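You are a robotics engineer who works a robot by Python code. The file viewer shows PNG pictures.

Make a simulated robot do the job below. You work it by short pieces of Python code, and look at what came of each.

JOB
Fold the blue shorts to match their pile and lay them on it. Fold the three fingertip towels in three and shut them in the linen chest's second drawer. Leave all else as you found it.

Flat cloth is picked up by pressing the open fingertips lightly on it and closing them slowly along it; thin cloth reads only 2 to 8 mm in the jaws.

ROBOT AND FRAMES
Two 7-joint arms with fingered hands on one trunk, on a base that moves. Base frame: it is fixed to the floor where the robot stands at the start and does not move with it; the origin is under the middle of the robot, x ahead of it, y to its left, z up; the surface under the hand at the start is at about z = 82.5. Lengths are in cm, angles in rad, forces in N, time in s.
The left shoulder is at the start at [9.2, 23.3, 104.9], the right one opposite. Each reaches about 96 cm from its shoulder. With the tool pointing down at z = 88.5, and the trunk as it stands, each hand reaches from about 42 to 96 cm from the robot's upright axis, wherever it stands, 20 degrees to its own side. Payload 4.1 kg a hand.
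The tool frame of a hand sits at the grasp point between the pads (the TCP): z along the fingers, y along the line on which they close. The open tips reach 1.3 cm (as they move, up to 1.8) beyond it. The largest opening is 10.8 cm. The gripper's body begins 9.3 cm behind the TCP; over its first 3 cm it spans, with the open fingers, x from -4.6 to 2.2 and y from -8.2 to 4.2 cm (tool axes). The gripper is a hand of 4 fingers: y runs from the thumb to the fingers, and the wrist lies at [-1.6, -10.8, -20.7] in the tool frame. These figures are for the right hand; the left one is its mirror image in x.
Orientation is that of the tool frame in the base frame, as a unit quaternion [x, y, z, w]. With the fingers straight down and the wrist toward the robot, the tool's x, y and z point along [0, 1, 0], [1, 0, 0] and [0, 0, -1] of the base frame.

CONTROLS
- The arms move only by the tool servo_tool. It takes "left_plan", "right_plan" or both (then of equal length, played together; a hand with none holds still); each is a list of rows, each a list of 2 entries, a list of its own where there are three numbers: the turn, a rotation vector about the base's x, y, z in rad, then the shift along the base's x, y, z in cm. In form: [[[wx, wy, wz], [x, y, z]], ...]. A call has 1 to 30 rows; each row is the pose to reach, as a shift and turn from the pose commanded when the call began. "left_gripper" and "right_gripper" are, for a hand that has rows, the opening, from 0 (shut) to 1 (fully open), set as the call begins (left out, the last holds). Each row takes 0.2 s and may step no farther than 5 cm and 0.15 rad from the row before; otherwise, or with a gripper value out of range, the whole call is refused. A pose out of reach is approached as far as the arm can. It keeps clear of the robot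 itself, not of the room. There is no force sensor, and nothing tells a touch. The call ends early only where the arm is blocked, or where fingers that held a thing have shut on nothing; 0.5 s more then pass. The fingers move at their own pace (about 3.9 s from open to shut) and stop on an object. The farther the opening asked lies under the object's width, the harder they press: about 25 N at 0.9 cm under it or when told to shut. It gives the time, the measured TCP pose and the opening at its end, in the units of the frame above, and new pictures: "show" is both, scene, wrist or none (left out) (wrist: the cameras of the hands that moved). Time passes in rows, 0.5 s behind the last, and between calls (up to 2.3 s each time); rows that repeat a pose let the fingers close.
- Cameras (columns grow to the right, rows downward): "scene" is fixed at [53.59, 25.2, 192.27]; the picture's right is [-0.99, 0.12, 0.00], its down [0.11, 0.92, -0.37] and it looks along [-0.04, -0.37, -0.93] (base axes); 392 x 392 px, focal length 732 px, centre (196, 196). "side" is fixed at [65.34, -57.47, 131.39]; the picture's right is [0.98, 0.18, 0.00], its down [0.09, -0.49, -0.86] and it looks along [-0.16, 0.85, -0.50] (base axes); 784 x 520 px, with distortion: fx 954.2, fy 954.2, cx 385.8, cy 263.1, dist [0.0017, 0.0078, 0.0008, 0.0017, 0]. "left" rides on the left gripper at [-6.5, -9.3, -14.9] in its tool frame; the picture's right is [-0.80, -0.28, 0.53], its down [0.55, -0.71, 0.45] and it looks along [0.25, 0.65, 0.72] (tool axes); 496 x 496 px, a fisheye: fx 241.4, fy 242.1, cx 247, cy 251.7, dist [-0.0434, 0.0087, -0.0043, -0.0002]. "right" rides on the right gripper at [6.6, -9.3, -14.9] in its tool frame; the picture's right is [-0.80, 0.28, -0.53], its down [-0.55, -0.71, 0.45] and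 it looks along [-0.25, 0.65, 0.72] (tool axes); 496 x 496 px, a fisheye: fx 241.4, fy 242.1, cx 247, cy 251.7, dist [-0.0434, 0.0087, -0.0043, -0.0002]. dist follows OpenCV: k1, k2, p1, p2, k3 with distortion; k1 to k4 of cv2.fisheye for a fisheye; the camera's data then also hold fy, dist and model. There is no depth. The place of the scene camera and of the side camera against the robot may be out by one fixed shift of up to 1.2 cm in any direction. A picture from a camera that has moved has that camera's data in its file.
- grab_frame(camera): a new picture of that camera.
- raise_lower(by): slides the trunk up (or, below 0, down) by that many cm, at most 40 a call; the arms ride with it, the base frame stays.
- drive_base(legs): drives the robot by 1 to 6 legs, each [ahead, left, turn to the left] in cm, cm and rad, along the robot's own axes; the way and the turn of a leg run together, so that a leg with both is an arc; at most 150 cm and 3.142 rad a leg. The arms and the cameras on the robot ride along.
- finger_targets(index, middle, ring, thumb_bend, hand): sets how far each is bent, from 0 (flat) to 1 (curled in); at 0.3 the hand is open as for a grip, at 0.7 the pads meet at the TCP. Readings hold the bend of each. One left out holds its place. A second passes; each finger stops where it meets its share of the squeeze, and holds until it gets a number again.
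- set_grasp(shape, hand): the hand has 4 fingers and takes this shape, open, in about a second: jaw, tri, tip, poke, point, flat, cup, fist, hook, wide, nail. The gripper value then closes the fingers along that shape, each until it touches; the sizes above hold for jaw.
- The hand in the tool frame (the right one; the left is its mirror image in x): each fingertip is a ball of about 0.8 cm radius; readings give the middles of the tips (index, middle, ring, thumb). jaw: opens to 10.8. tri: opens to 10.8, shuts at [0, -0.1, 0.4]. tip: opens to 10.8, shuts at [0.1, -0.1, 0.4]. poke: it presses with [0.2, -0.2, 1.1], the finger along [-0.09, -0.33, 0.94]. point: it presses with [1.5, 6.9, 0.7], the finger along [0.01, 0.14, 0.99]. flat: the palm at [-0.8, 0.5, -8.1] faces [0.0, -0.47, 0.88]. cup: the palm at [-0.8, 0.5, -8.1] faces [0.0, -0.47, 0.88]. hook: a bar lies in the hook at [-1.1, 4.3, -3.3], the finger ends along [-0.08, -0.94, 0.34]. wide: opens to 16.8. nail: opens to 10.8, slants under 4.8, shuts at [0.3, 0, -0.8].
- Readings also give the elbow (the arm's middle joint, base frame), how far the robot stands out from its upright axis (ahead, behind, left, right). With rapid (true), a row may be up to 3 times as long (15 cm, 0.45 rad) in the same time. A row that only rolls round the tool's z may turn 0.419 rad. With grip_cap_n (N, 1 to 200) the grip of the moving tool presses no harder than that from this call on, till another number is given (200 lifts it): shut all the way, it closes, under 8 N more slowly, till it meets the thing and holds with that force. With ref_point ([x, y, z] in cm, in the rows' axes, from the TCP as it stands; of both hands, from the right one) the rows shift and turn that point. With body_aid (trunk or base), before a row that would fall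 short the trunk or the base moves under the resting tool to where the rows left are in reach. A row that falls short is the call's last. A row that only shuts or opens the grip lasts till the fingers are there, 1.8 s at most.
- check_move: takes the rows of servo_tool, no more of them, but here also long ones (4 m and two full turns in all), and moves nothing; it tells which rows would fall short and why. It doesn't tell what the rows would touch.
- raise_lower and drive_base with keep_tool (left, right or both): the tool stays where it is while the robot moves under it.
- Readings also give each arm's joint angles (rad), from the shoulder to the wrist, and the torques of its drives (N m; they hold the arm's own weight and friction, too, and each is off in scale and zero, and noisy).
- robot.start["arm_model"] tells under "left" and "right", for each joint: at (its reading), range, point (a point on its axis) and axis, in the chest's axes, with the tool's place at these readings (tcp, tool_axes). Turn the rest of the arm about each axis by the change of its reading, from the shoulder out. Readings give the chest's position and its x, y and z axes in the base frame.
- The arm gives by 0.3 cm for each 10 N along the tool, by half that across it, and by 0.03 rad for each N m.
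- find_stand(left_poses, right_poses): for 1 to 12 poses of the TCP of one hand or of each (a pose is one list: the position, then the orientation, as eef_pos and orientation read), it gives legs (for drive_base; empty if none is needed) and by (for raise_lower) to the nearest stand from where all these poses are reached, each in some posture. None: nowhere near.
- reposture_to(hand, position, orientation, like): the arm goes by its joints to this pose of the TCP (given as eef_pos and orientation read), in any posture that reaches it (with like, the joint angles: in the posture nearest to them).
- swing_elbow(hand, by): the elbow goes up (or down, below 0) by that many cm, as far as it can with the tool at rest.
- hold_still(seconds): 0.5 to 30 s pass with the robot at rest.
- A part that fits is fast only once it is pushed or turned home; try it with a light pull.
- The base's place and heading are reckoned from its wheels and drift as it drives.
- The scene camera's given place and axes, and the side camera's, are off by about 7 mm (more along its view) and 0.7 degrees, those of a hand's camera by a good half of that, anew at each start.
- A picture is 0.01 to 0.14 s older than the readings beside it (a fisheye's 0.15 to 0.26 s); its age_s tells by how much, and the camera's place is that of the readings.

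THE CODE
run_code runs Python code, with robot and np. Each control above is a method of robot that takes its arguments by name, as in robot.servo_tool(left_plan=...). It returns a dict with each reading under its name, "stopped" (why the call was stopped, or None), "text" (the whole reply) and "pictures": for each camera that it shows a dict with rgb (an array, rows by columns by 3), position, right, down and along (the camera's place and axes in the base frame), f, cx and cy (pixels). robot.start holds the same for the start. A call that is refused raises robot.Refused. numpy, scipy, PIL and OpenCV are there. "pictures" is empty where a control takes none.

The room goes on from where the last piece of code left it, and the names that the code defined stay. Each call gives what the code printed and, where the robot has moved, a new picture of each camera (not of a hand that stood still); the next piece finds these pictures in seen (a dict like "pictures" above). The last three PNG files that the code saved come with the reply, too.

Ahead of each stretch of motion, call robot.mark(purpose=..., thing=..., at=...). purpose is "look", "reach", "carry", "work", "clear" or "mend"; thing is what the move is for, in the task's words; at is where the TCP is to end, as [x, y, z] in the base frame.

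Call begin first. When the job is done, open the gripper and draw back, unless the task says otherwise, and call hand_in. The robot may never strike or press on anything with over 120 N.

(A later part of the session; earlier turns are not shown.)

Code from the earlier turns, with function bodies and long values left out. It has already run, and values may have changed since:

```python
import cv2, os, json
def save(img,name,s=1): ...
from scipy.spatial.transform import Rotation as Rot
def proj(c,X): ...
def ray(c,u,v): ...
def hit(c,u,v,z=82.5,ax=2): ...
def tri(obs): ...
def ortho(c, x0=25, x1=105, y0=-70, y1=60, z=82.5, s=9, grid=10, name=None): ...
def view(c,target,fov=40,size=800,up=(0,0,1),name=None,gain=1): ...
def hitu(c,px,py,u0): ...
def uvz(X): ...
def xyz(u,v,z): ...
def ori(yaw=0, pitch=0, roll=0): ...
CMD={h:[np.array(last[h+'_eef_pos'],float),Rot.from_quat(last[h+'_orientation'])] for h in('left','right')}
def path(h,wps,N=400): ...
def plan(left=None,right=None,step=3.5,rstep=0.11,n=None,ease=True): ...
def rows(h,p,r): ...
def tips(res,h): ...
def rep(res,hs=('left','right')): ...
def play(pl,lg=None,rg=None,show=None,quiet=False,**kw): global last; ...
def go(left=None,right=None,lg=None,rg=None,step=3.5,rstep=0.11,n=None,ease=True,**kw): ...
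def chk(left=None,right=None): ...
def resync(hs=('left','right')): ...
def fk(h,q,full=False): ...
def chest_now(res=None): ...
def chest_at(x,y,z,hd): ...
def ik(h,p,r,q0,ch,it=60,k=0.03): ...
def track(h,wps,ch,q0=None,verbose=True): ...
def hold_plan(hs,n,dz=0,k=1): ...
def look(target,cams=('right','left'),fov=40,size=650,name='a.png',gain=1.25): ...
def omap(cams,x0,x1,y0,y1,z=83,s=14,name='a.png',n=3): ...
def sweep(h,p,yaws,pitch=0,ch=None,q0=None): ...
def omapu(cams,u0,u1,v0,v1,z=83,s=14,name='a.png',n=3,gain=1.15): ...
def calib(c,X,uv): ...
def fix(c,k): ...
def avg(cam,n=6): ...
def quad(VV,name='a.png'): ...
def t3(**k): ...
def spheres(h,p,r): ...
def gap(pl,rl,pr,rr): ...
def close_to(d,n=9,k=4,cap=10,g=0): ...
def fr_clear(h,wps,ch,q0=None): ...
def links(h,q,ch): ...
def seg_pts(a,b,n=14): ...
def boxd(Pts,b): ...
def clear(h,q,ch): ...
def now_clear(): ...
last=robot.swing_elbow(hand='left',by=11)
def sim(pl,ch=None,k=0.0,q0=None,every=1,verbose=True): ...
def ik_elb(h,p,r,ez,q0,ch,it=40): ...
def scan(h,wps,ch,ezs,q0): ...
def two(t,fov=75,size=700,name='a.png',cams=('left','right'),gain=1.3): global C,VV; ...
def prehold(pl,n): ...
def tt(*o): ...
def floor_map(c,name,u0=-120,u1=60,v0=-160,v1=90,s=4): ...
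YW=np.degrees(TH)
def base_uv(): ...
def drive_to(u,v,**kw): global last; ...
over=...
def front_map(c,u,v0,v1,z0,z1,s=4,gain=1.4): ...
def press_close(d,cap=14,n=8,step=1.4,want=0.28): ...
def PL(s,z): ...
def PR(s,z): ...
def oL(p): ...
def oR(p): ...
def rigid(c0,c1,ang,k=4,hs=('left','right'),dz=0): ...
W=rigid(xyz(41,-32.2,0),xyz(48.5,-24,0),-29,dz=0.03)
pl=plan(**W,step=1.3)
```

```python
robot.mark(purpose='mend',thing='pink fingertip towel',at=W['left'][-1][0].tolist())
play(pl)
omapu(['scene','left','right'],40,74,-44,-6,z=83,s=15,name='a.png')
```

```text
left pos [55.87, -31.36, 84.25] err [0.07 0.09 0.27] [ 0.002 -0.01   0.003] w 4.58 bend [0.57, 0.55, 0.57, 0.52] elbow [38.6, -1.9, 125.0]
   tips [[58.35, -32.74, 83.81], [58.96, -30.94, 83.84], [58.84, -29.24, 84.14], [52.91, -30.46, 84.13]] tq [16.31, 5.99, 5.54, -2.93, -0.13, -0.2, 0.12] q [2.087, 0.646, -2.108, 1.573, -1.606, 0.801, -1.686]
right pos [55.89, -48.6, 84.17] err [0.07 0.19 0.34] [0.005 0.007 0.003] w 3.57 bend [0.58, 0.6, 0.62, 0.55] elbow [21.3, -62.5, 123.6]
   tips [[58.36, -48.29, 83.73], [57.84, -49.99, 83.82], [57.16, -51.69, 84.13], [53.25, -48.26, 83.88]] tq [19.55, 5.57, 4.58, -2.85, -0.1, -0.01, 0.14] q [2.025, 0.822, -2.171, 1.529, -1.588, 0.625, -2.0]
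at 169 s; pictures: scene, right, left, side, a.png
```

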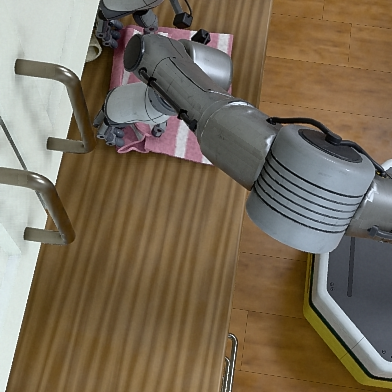

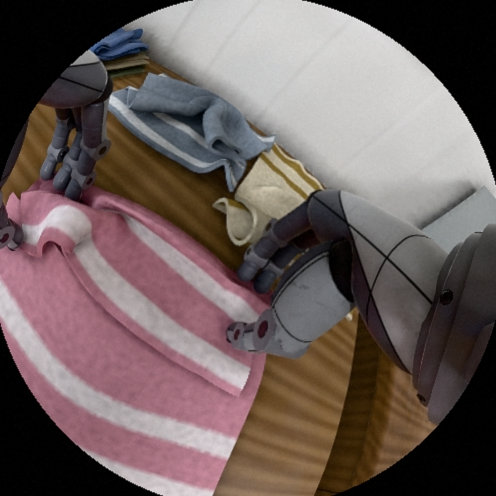

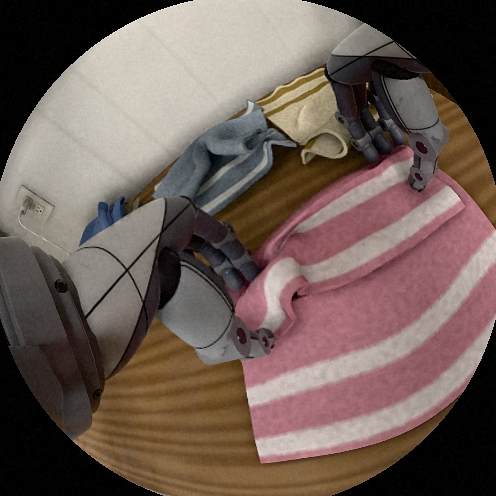

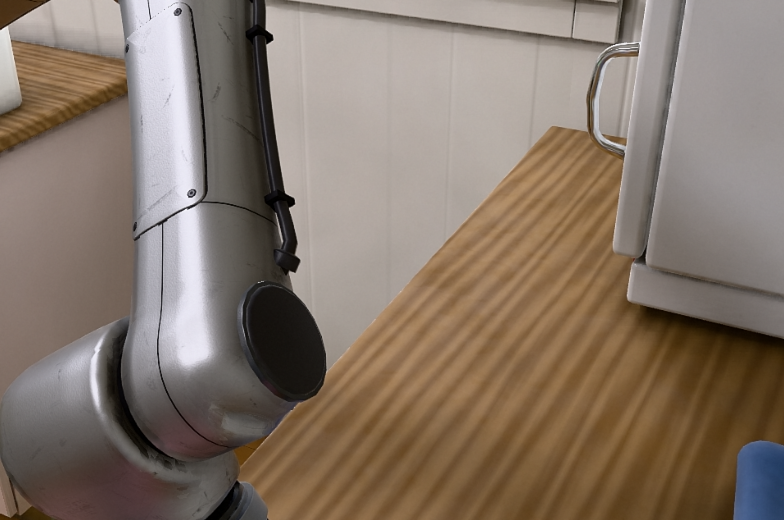

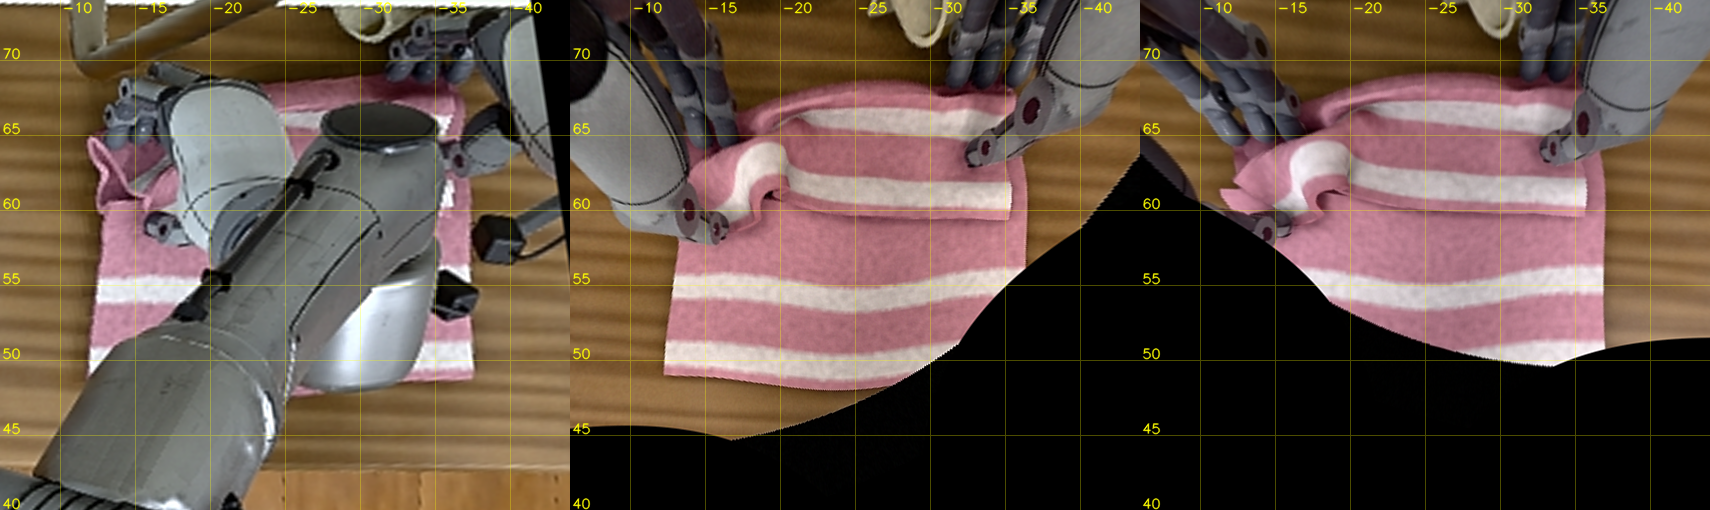

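```python
r4=ori(YW,4)
gL=xyz(50.3,-15.2,88.5); gR=xyz(50.1,-34.2,88.5)
Wl=[(CMD['left'][0]+[0,0,4.0],CMD['left'][1]),(xyz(56,-15.6,90.5),ori(YW+1,1)),(gL,r4)]
Wr=[(CMD['right'][0]+[0,0,4.0],CMD['right'][1]),(xyz(58,-33.6,90.5),ori(YW+1,2)),(gR,r4)]
r=chk(Wl,Wr)
pl=plan(Wl,Wr,step=2.8); s=sim(pl)
robot.mark(purpose='reach',thing='pink fingertip towel',at=gL.tolist())
play(pl,lg=0.40,rg=0.335)
over('a.png',z=82.7)
omapu(['scene','left','right'],40,74,-44,-6,z=83,s=15,name='b.png')
```

```text
every row is in reach
left fingertips at the last pose, as now bent (base frame): [[47.3, -28.9, 88.4], [47.9, -27.2, 88.4], [47.9, -25.5, 88.6], [41.9, -26.4, 88.0]]
right fingertips at the last pose, as now bent (base frame): [[42.3, -45.7, 88.3], [41.7, -47.3, 88.4], [40.9, -49.0, 88.6], [37.2, -45.3, 88.0]]
left clear {} minmarg 0.46 j3 maxerr 0.0 end q [ 2.31  0.72 -2.11  2.04 -1.86  0.88 -1.25] elb [ 32.   9. 132.]
right clear {} minmarg 0.34 j3 maxerr 0.0 end q [ 2.31  0.97 -2.22  2.15 -1.96  0.82 -1.35] elb [ 29. -58. 132.]
left pos [44.89, -27.43, 88.44] err [ 0.14  0.11 -0.06] [-0.005  0.002 -0.   ] w 4.38 bend [0.55, 0.54, 0.54, 0.55] elbow [33.3, 0.6, 132.3]
   tips [[47.46, -29.05, 88.29], [48.07, -27.28, 88.23], [48.38, -25.56, 88.64], [42.1, -26.45, 87.92]] tq [15.39, 5.23, 6.07, -3.91, -0.3, 0.23, 0.02] q [2.316, 0.735, -2.103, 2.054, -1.868, 0.88, -1.237]
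right pos [39.82, -45.86, 88.52] err [0.12 0.   0.02] [0.001 0.001 0.003] w 3.74 bend [0.57, 0.57, 0.57, 0.56] elbow [13.0, -65.2, 130.2]
   tips [[42.48, -45.75, 88.21], [42.13, -47.37, 88.26], [41.64, -49.18, 88.74], [37.29, -45.44, 88.07]] tq [16.7, 2.71, 6.05, -2.25, -0.14, 0.1, 0.13] q [2.257, 1.019, -2.129, 2.166, -1.963, 0.887, -1.396]
at 171 s; pictures: scene, right, left, side, a.png, b.png
```

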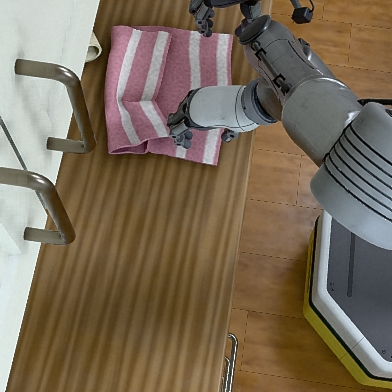

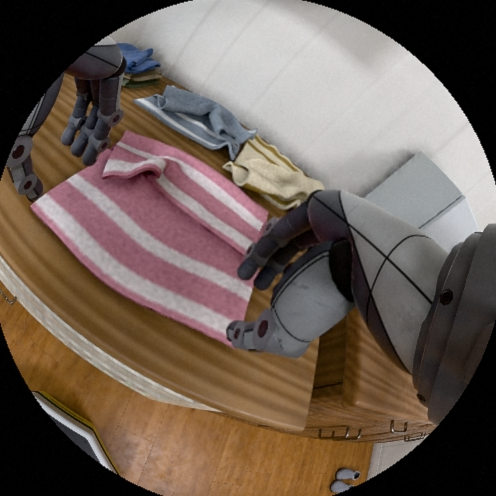

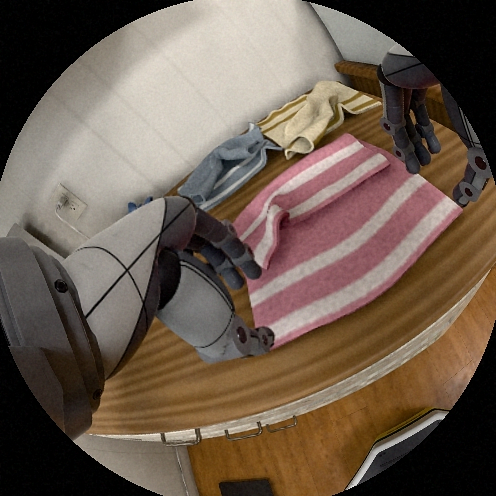

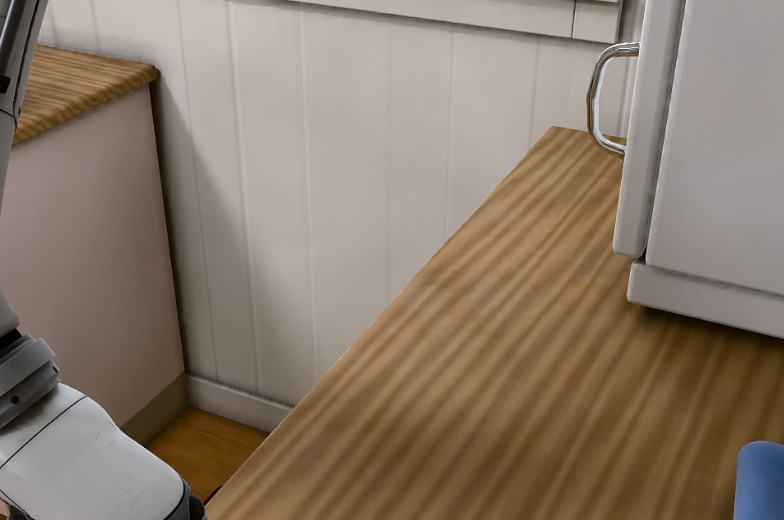

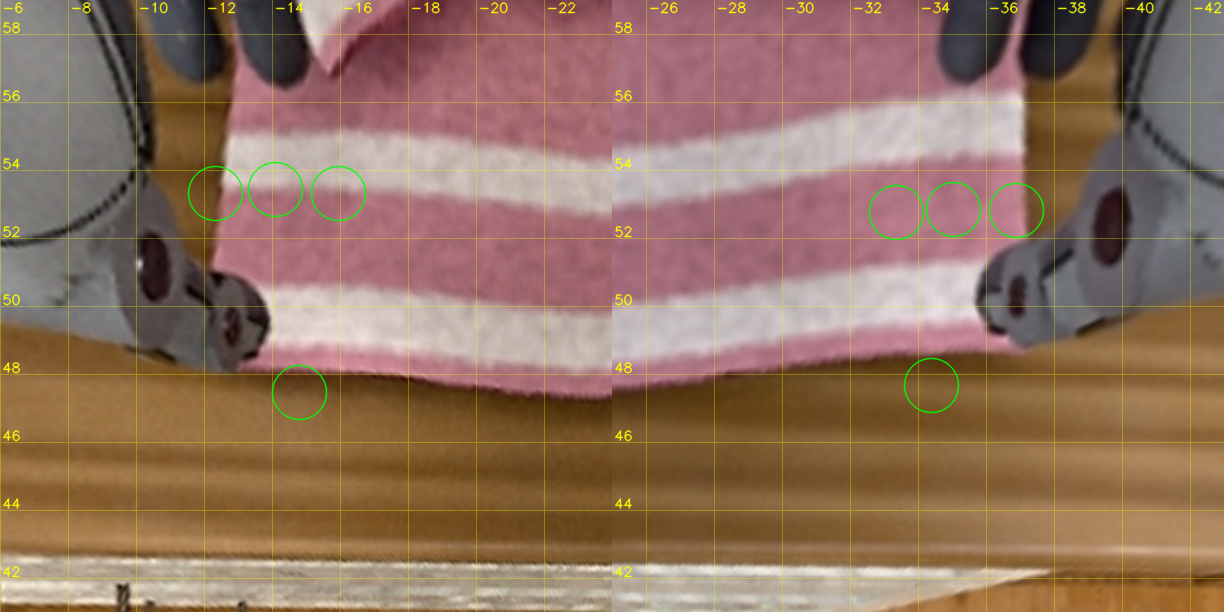

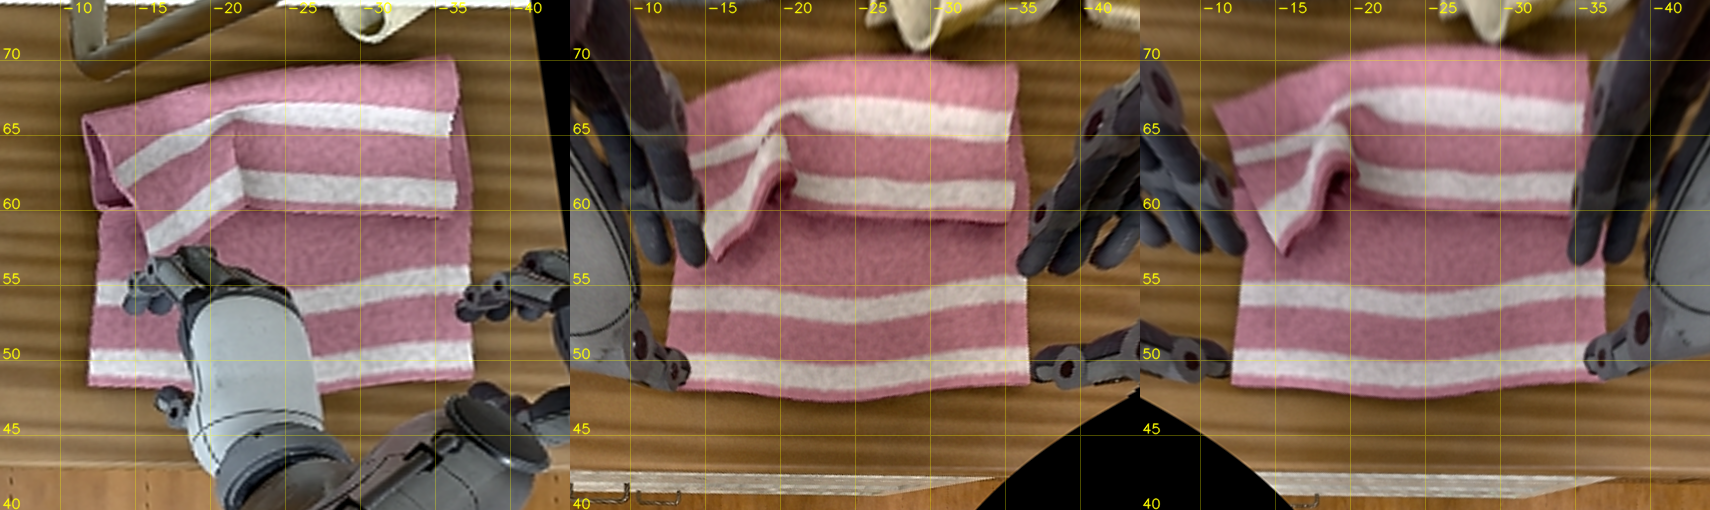

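```python
gL=xyz(49.55,-15.2,83.7); gR=xyz(50.0,-34.1,83.7)
robot.mark(purpose='reach',thing='pink fingertip towel',at=gL.tolist())
go(left=[(gL,r4)],right=[(gR,r4)],lg=0.335,step=1.4,quiet=True)
e={h:last[h+'_eef_pos'][2]-CMD[h][0][2] for h in('left','right')}; print(e)
close_to({h:(CMD[h][0]+[0,0,min(0,max(-0.35,e[h]-0.28))],CMD[h][1]) for h in e},n=8,k=1,cap=9)
look({'left':CMD['left'][0],'right':CMD['left'][0],'left2':CMD['right'][0],'right2':CMD['right'][0]},fov=35,size=550,name='a.png')
```

```text
{'left': np.float64(0.21999999999999886), 'right': np.float64(0.20999999999999375)}
left pos [44.12, -27.27, 84.03] err [0.1  0.08 0.39] [-0.005  0.002 -0.002] w 0.0 bend [0.7, 0.71, 0.72, 0.7] elbow [35.4, -1.5, 129.7]
   tips [[44.1, -28.21, 83.66], [44.74, -26.47, 83.5], [44.9, -24.76, 84.06], [42.79, -26.87, 83.4]] tq [11.94, 3.76, 4.31, -1.92, 0.41, 0.05, -0.03] q [2.231, 0.674, -2.094, 2.086, -2.005, 0.918, -1.087]
right pos [39.71, -45.59, 84.03] err [0.08 0.15 0.4 ] [-0.001  0.     0.006] w 0.0 bend [0.7, 0.71, 0.72, 0.7] elbow [16.3, -64.6, 127.8]
   tips [[40.28, -44.98, 83.58], [39.78, -46.65, 83.59], [38.99, -48.26, 84.04], [38.58, -45.27, 83.47]] tq [12.74, 1.88, 2.64, 0.7, 0.63, -0.05, 0.08] q [2.157, 0.955, -2.121, 2.185, -2.114, 0.913, -1.25]
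at 176 s; pictures: scene, right, left, side, a.png
```

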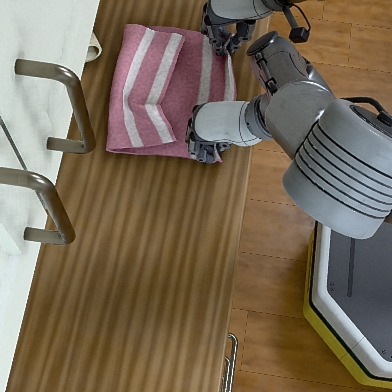

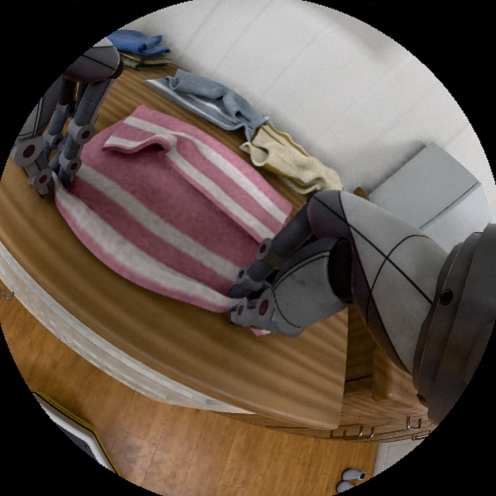

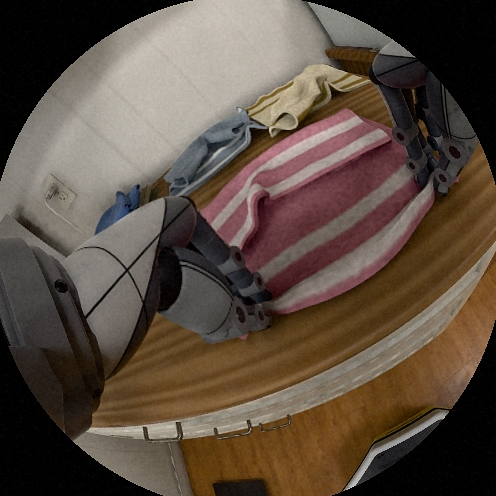

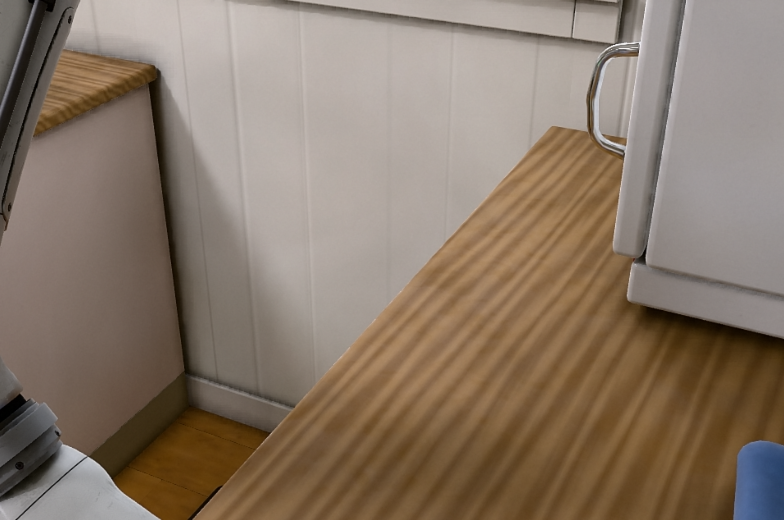

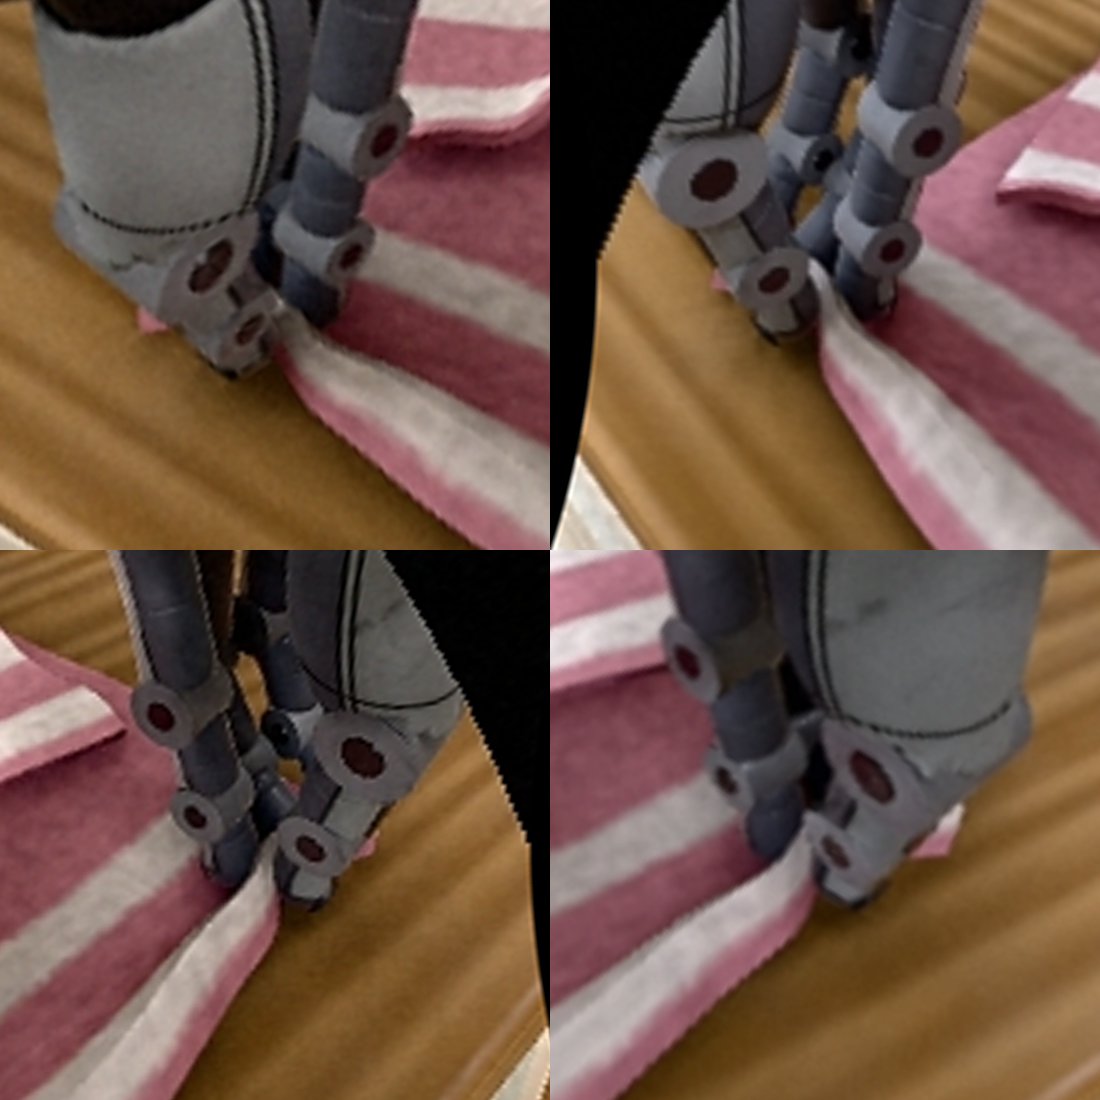

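```python
def both(pts,vl,vr,yl=0,yr=0):
    return dict(left=[(xyz(u,vl,z),ori(YW+yl,p)) for u,z,p in pts],right=[(xyz(u,vr,z),ori(YW+yr,p)) for u,z,p in pts])
W=both([(49.8,88,5),(48,100,15),(44,111,28),(40.5,117.5,35)],-13.6,-32.5)
W['left'][0]=(xyz(49.6,-15.1,88),ori(YW,5)); W['right'][0]=(xyz(49.9,-34.0,88),ori(YW,5))
r=chk(**W); pl=plan(**W,step=3.0); s=sim(pl); print(len(pl['left'][0]))
```

```text
every row is in reach
left fingertips at the last pose, as now bent (base frame): [[35.9, -24.4, 117.3], [36.5, -22.6, 117.2], [36.5, -20.8, 117.5], [34.9, -23.2, 116.3]]
right fingertips at the last pose, as now bent (base frame): [[31.7, -41.1, 117.3], [31.2, -42.8, 117.3], [30.2, -44.4, 117.5], [30.3, -41.6, 116.4]]
left clear {} minmarg 0.03 j1 maxerr 0.0 end q [ 2.94  1.04 -1.97  2.25 -1.72  1.18 -1.35] elb [ 11.  17. 142.]
right clear {} minmarg 0.06 j1 maxerr 0.0 end q [ 2.9   1.27 -1.96  2.33 -1.76  1.21 -1.49] elb [ 10. -64. 138.]
14
at 176 s; pictures: scene, side
```

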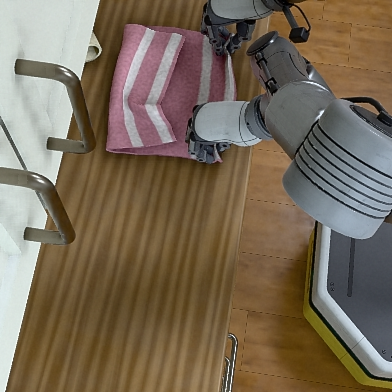

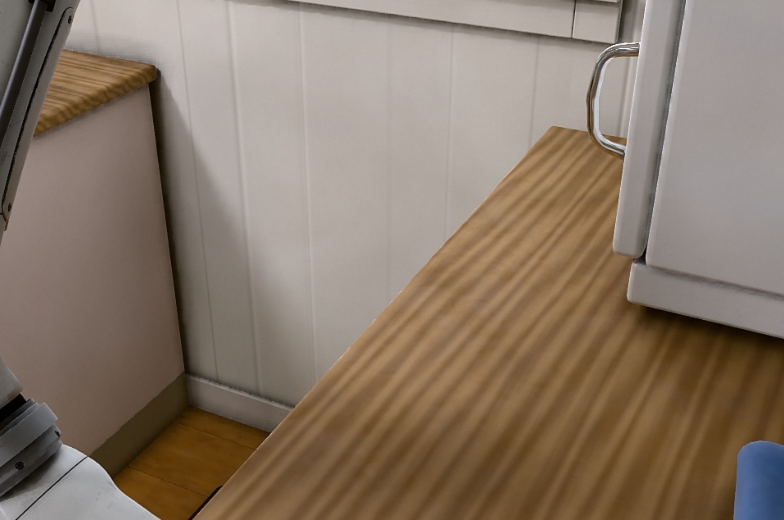

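```python
robot.mark(purpose='mend',thing='pink fingertip towel',at=W['left'][-1][0].tolist())
play(pl); now_clear()
two(xyz(42,-23,100),fov=90,size=700,name='a.png')
```

```text
left pos [35.75, -23.37, 117.51] err [0.07 0.12 0.01] [ 0.001  0.004 -0.003] w 0.0 bend [0.69, 0.71, 0.72, 0.7] elbow [22.0, 14.8, 138.3]
   tips [[36.0, -24.44, 117.32], [36.61, -22.65, 117.36], [36.5, -20.85, 117.61], [34.9, -23.22, 116.38]] tq [8.28, -0.28, 4.89, -5.77, -1.52, 0.12, 0.02] q [2.655, 1.114, -1.602, 2.258, -1.763, 1.431, -1.407]
right pos [30.91, -41.72, 117.55] err [0.06 0.05 0.05] [0.003 0.004 0.   ] w 0.0 bend [0.69, 0.7, 0.72, 0.7] elbow [-2.5, -67.9, 134.8]
   tips [[31.83, -41.12, 117.35], [31.34, -42.78, 117.29], [30.17, -44.39, 117.54], [30.33, -41.57, 116.52]] tq [7.67, -3.82, 3.79, -6.34, -1.18, 0.04, 0.13] q [2.644, 1.319, -1.623, 2.332, -1.775, 1.391, -1.534]
left {}
right {}
at 180 s; pictures: scene, right, left, side, a.png
```

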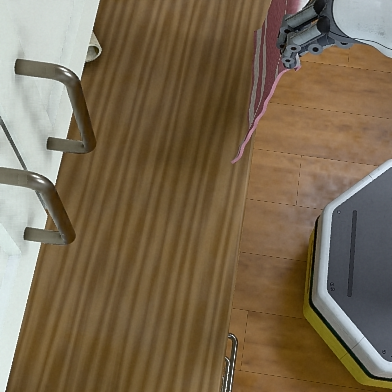

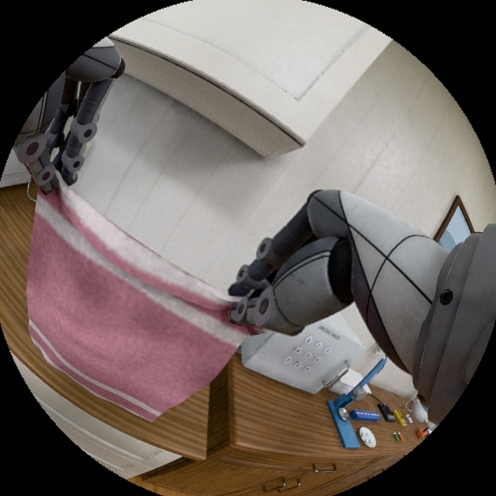

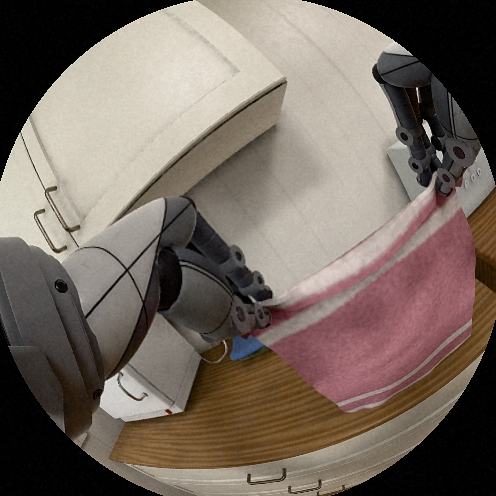

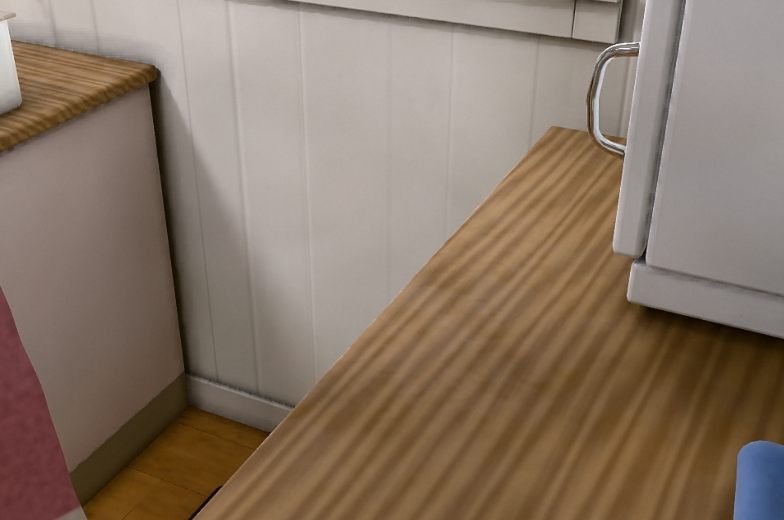

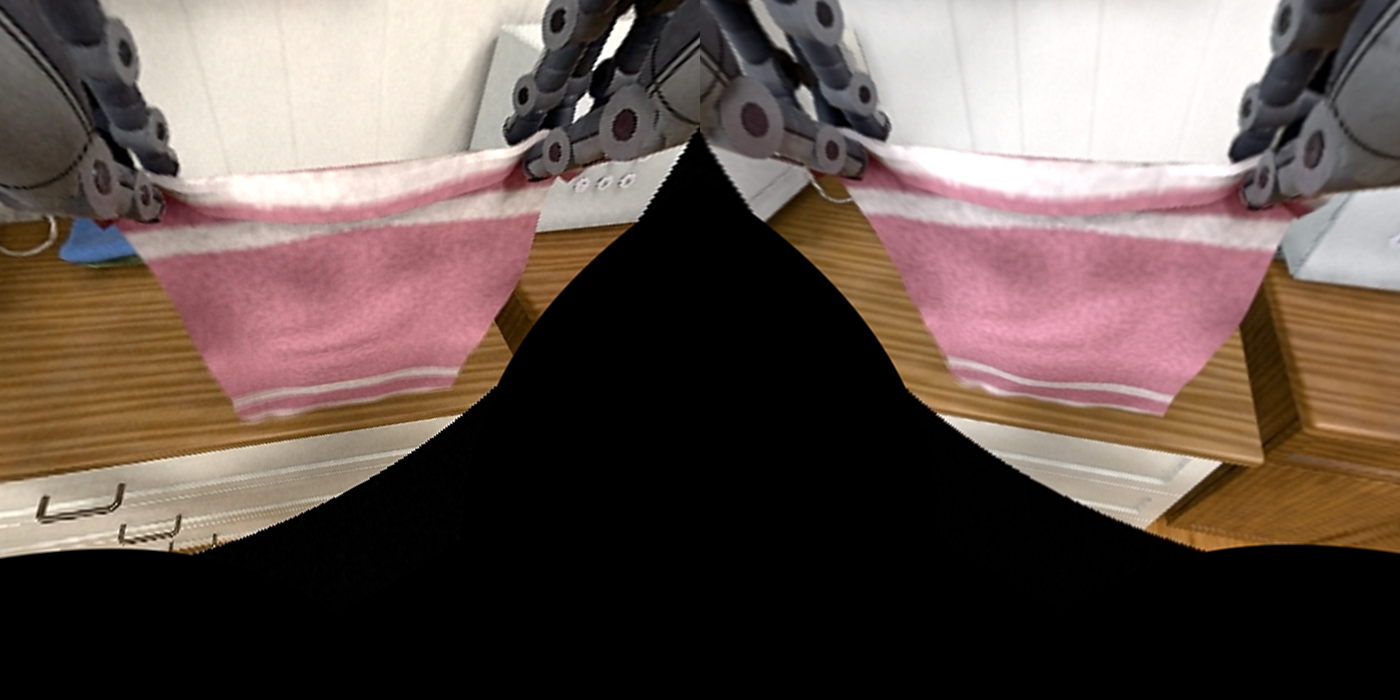

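```python
two(xyz(42,-23,87),fov=55,size=800,name='a.png')
```

```text
at 182 s; pictures: a.png
```

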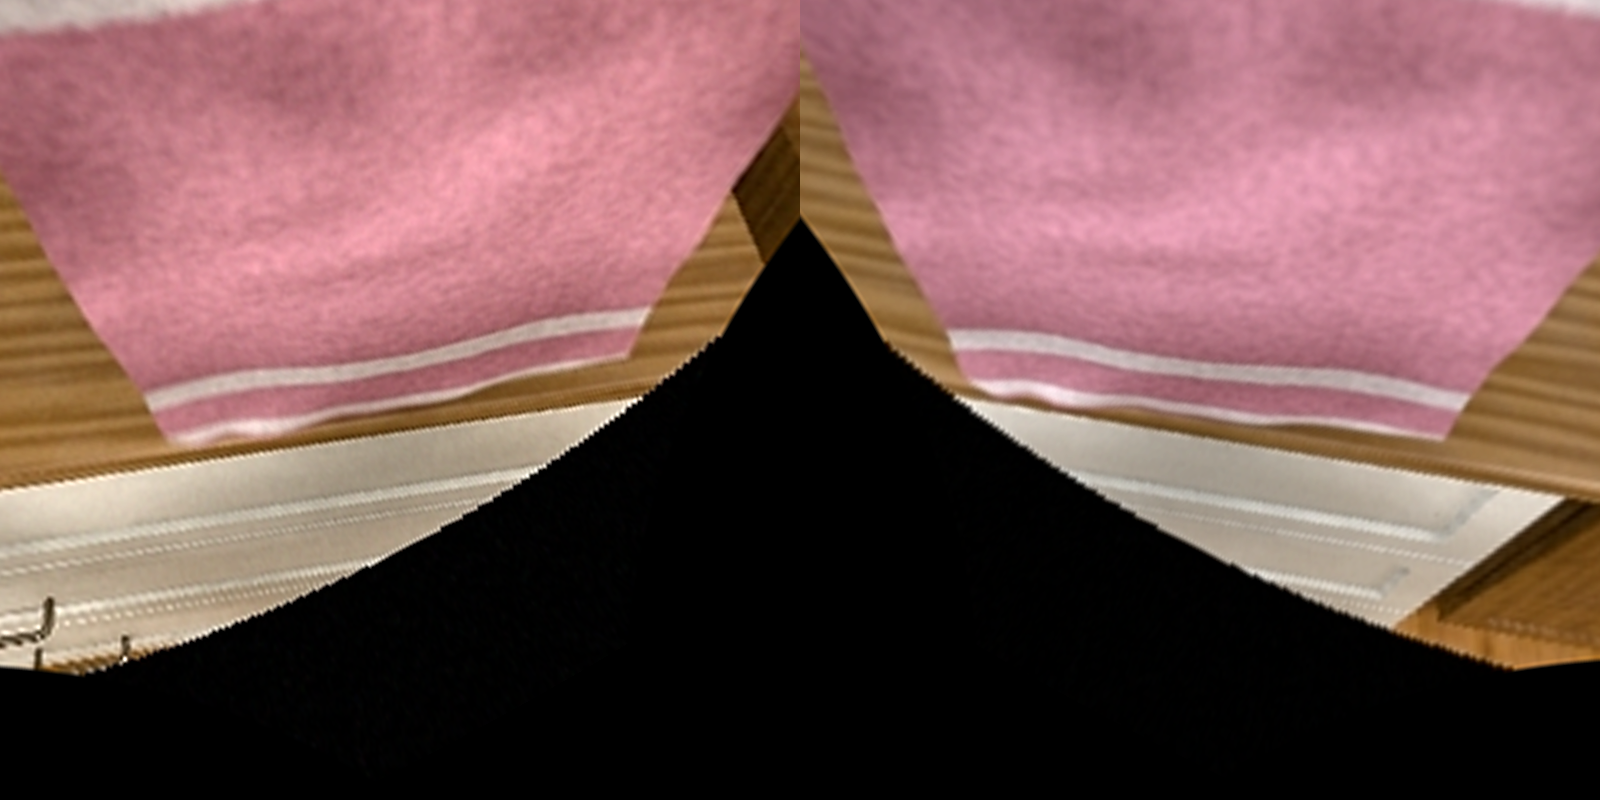

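```python
print(t3(left=(170,441),right=(172,381)),t3(left=(627,358),right=(643,439)))
print(t3(left=(146,397),right=(148,330)),t3(left=(652,308),right=(669,397)))
sc=avg('scene',4); save(cv2.resize(sc['rgb'][0:200,180:380],None,fx=4,fy=4,interpolation=cv2.INTER_CUBIC),'a.png')
print(uvz(hit(sc,233,163,86)),uvz(hit(sc,233,163,84)))
```

```text
(array([ 40.7, -11.1,  88.5]), array([0.27, 0.27])) (array([ 42.6, -36.3,  86. ]), array([0.25, 0.25]))
(array([ 40.7, -11.4,  93.8]), array([0.19, 0.19])) (array([ 42.3, -35.8,  91.8]), array([0.27, 0.27]))
[ 45.61020988 -11.27794907  86.        ] [ 45.61924563 -12.20271849  84.        ]
at 185 s; pictures: a.png
```

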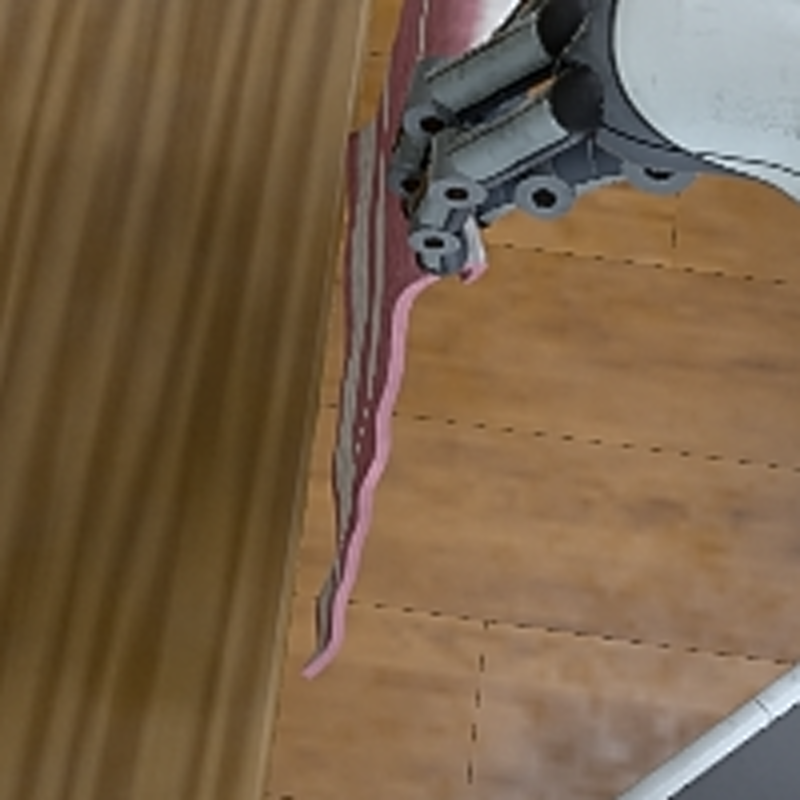

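```python
W=both([(38.6,113.5,25),(39.5,109.5,17),(46,106,12),(57,100.5,8),(69,96,8)],-12.6,-31.5)
r=chk(**W); pl=plan(**W,step=2.6); s=sim(pl); print(len(pl['left'][0]))
if 'short' not in r['text']:
    robot.mark(purpose='work',thing='pink fingertip towel',at=W['left'][-1][0].tolist())
    play(pl); now_clear()
    omapu(['scene','left','right'],38,74,-42,-4,z=82.8,s=15,name='a.png')
```

```text
every row is in reach
left fingertips at the last pose, as now bent (base frame): [[63.7, -30.7, 95.5], [64.3, -28.9, 95.5], [64.4, -27.1, 96.0], [62.4, -29.4, 95.4]]
right fingertips at the last pose, as now bent (base frame): [[59.4, -47.3, 95.6], [59.0, -49.1, 95.5], [58.0, -50.7, 96.0], [57.8, -47.8, 95.4]]
left clear {'cab': 7.7} minmarg 0.24 j4 maxerr 0.0 end q [ 2.    0.83 -1.79  1.45 -1.74  0.96 -1.97] elb [ 37.  15. 124.]
right clear {'cab': 7.8} minmarg 0.18 j4 maxerr 0.0 end q [ 1.99  0.91 -1.82  1.48 -1.73  0.92 -2.02] elb [ 35. -58. 124.]
19
left pos [63.59, -29.63, 95.93] err [ 0.1   0.18 -0.07] [ 0.002 -0.002  0.001] w 0.0 bend [0.7, 0.71, 0.72, 0.7] elbow [39.2, 5.5, 124.0]
   tips [[63.69, -30.48, 95.61], [64.18, -28.83, 95.49], [64.36, -27.11, 95.99], [62.34, -29.37, 95.3]] tq [18.59, 6.65, 8.63, -3.85, -0.3, -0.27, 0.09] q [2.005, 0.843, -1.791, 1.475, -1.754, 0.965, -1.948]
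right pos [58.72, -47.97, 96.03] err [0.06 0.11 0.03] [ 0.001 -0.    -0.002] w 0.0 bend [0.7, 0.71, 0.72, 0.7] elbow [19.0, -65.1, 123.9]
   tips [[59.31, -47.13, 95.66], [58.88, -48.99, 95.51], [57.98, -50.64, 96.03], [57.61, -47.7, 95.32]] tq [22.21, 6.54, 7.32, -3.49, -0.11, -0.4, 0.14] q [1.998, 0.923, -1.808, 1.508, -1.745, 0.934, -2.004]
left {}
right {}
at 190 s; pictures: scene, right, left, side, a.png
```

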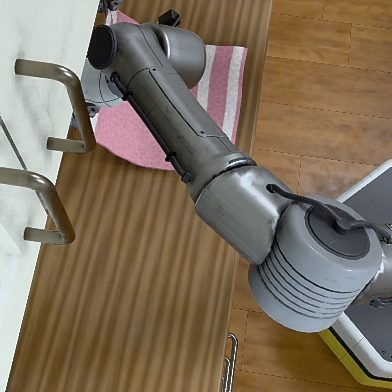

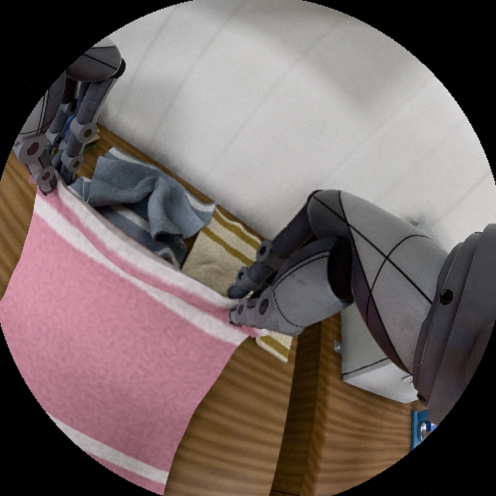

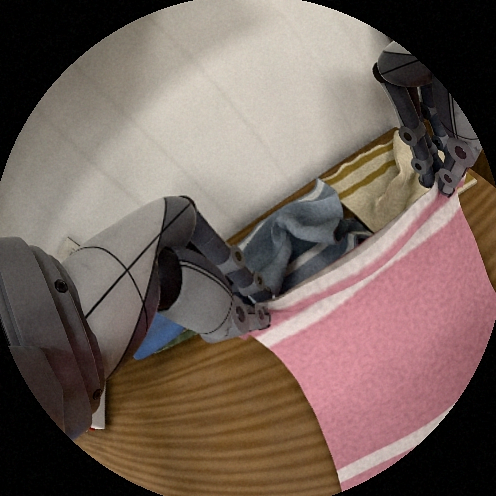

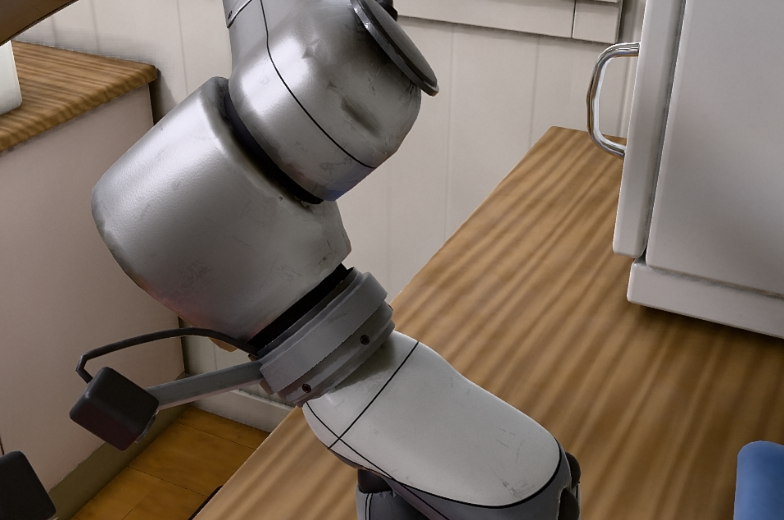

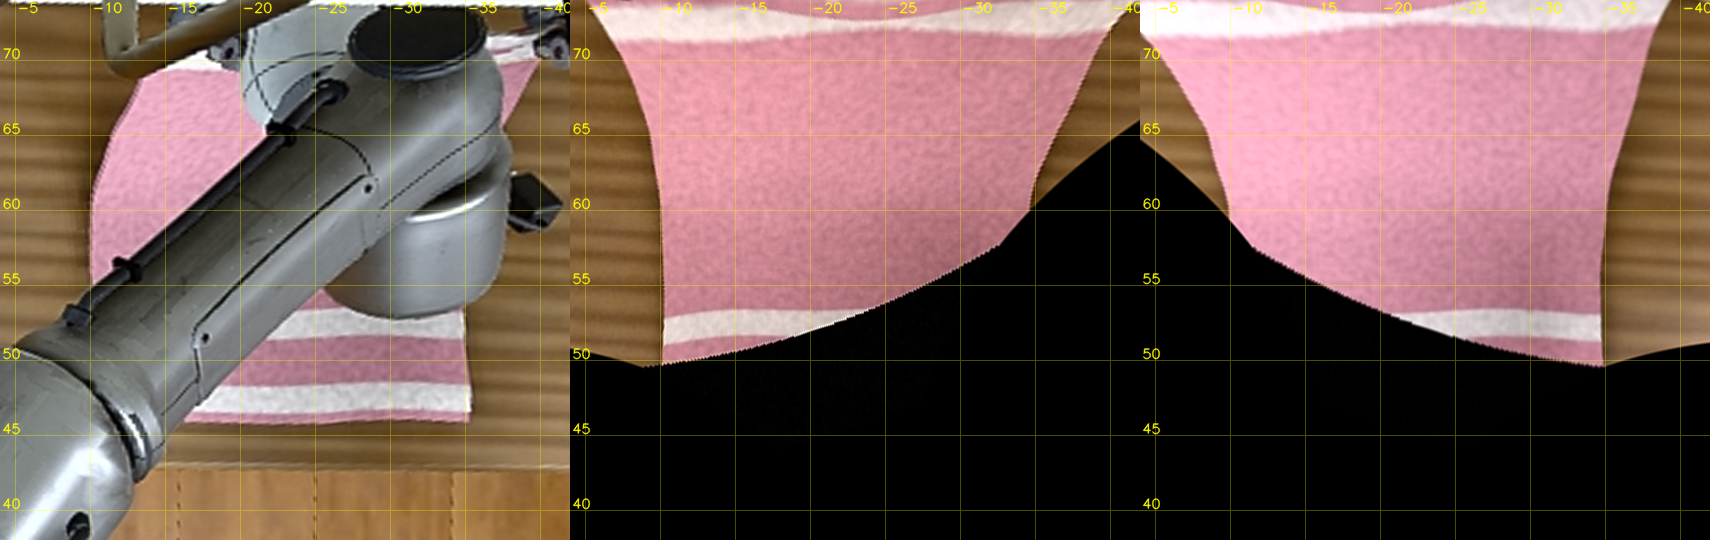

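```python
W=both([(69.3,92,10),(67.3,89.8,16),(63.6,88.0,24),(60.8,85.7,28)],-12.9,-31.9)
r=chk(**W); pl=plan(**W,step=1.7); s=sim(pl); print(len(pl['left'][0]))
if 'short' not in r['text']:
    robot.mark(purpose='work',thing='pink fingertip towel',at=W['left'][-1][0].tolist())
    play(pl); now_clear()
    omapu(['scene','left','right'],40,74,-42,-4,z=83,s=15,name='a.png')
    two(xyz(60,-22,84),fov=80,size=700,name='b.png')
```

```text
every row is in reach
left fingertips at the last pose, as now bent (base frame): [[55.8, -28.9, 85.5], [56.3, -27.2, 85.4], [56.3, -25.3, 85.7], [54.6, -27.6, 84.7]]
right fingertips at the last pose, as now bent (base frame): [[51.4, -45.6, 85.4], [51.0, -47.4, 85.3], [50.0, -49.0, 85.7], [49.9, -46.1, 84.7]]
left clear {} minmarg 0.31 j5 maxerr 0.0 end q [ 1.93  0.77 -1.87  2.05 -2.55  1.28 -1.08] elb [ 39.  14. 121.]
right clear {} minmarg 0.25 j5 maxerr 0.0 end q [ 1.88  0.92 -1.86  2.11 -2.61  1.24 -1.15] elb [ 37. -59. 120.]
10
left pos [55.58, -27.88, 85.66] err [ 0.09  0.12 -0.04] [-0.     0.001 -0.003] w 0.0 bend [0.69, 0.71, 0.72, 0.7] elbow [40.9, 4.0, 120.7]
   tips [[55.78, -28.91, 85.24], [56.36, -27.11, 85.36], [56.34, -25.36, 85.75], [54.61, -27.69, 84.64]] tq [17.48, 5.8, 7.81, -2.75, -0.94, 0.32, 0.06] q [1.92, 0.787, -1.855, 2.065, -2.553, 1.293, -1.094]
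right pos [50.73, -46.25, 85.68] err [ 0.1   0.12 -0.02] [0.002 0.002 0.003] w 0.0 bend [0.69, 0.7, 0.72, 0.7] elbow [20.2, -66.8, 119.8]
   tips [[51.48, -45.53, 85.45], [51.13, -47.39, 85.34], [50.0, -48.92, 85.67], [49.92, -46.07, 84.63]] tq [20.64, 5.55, 7.23, -0.94, -0.73, 0.5, 0.11] q [1.871, 0.923, -1.838, 2.121, -2.608, 1.251, -1.155]
left {}
right {}
at 193 s; pictures: scene, right, left, side, a.png, b.png
```

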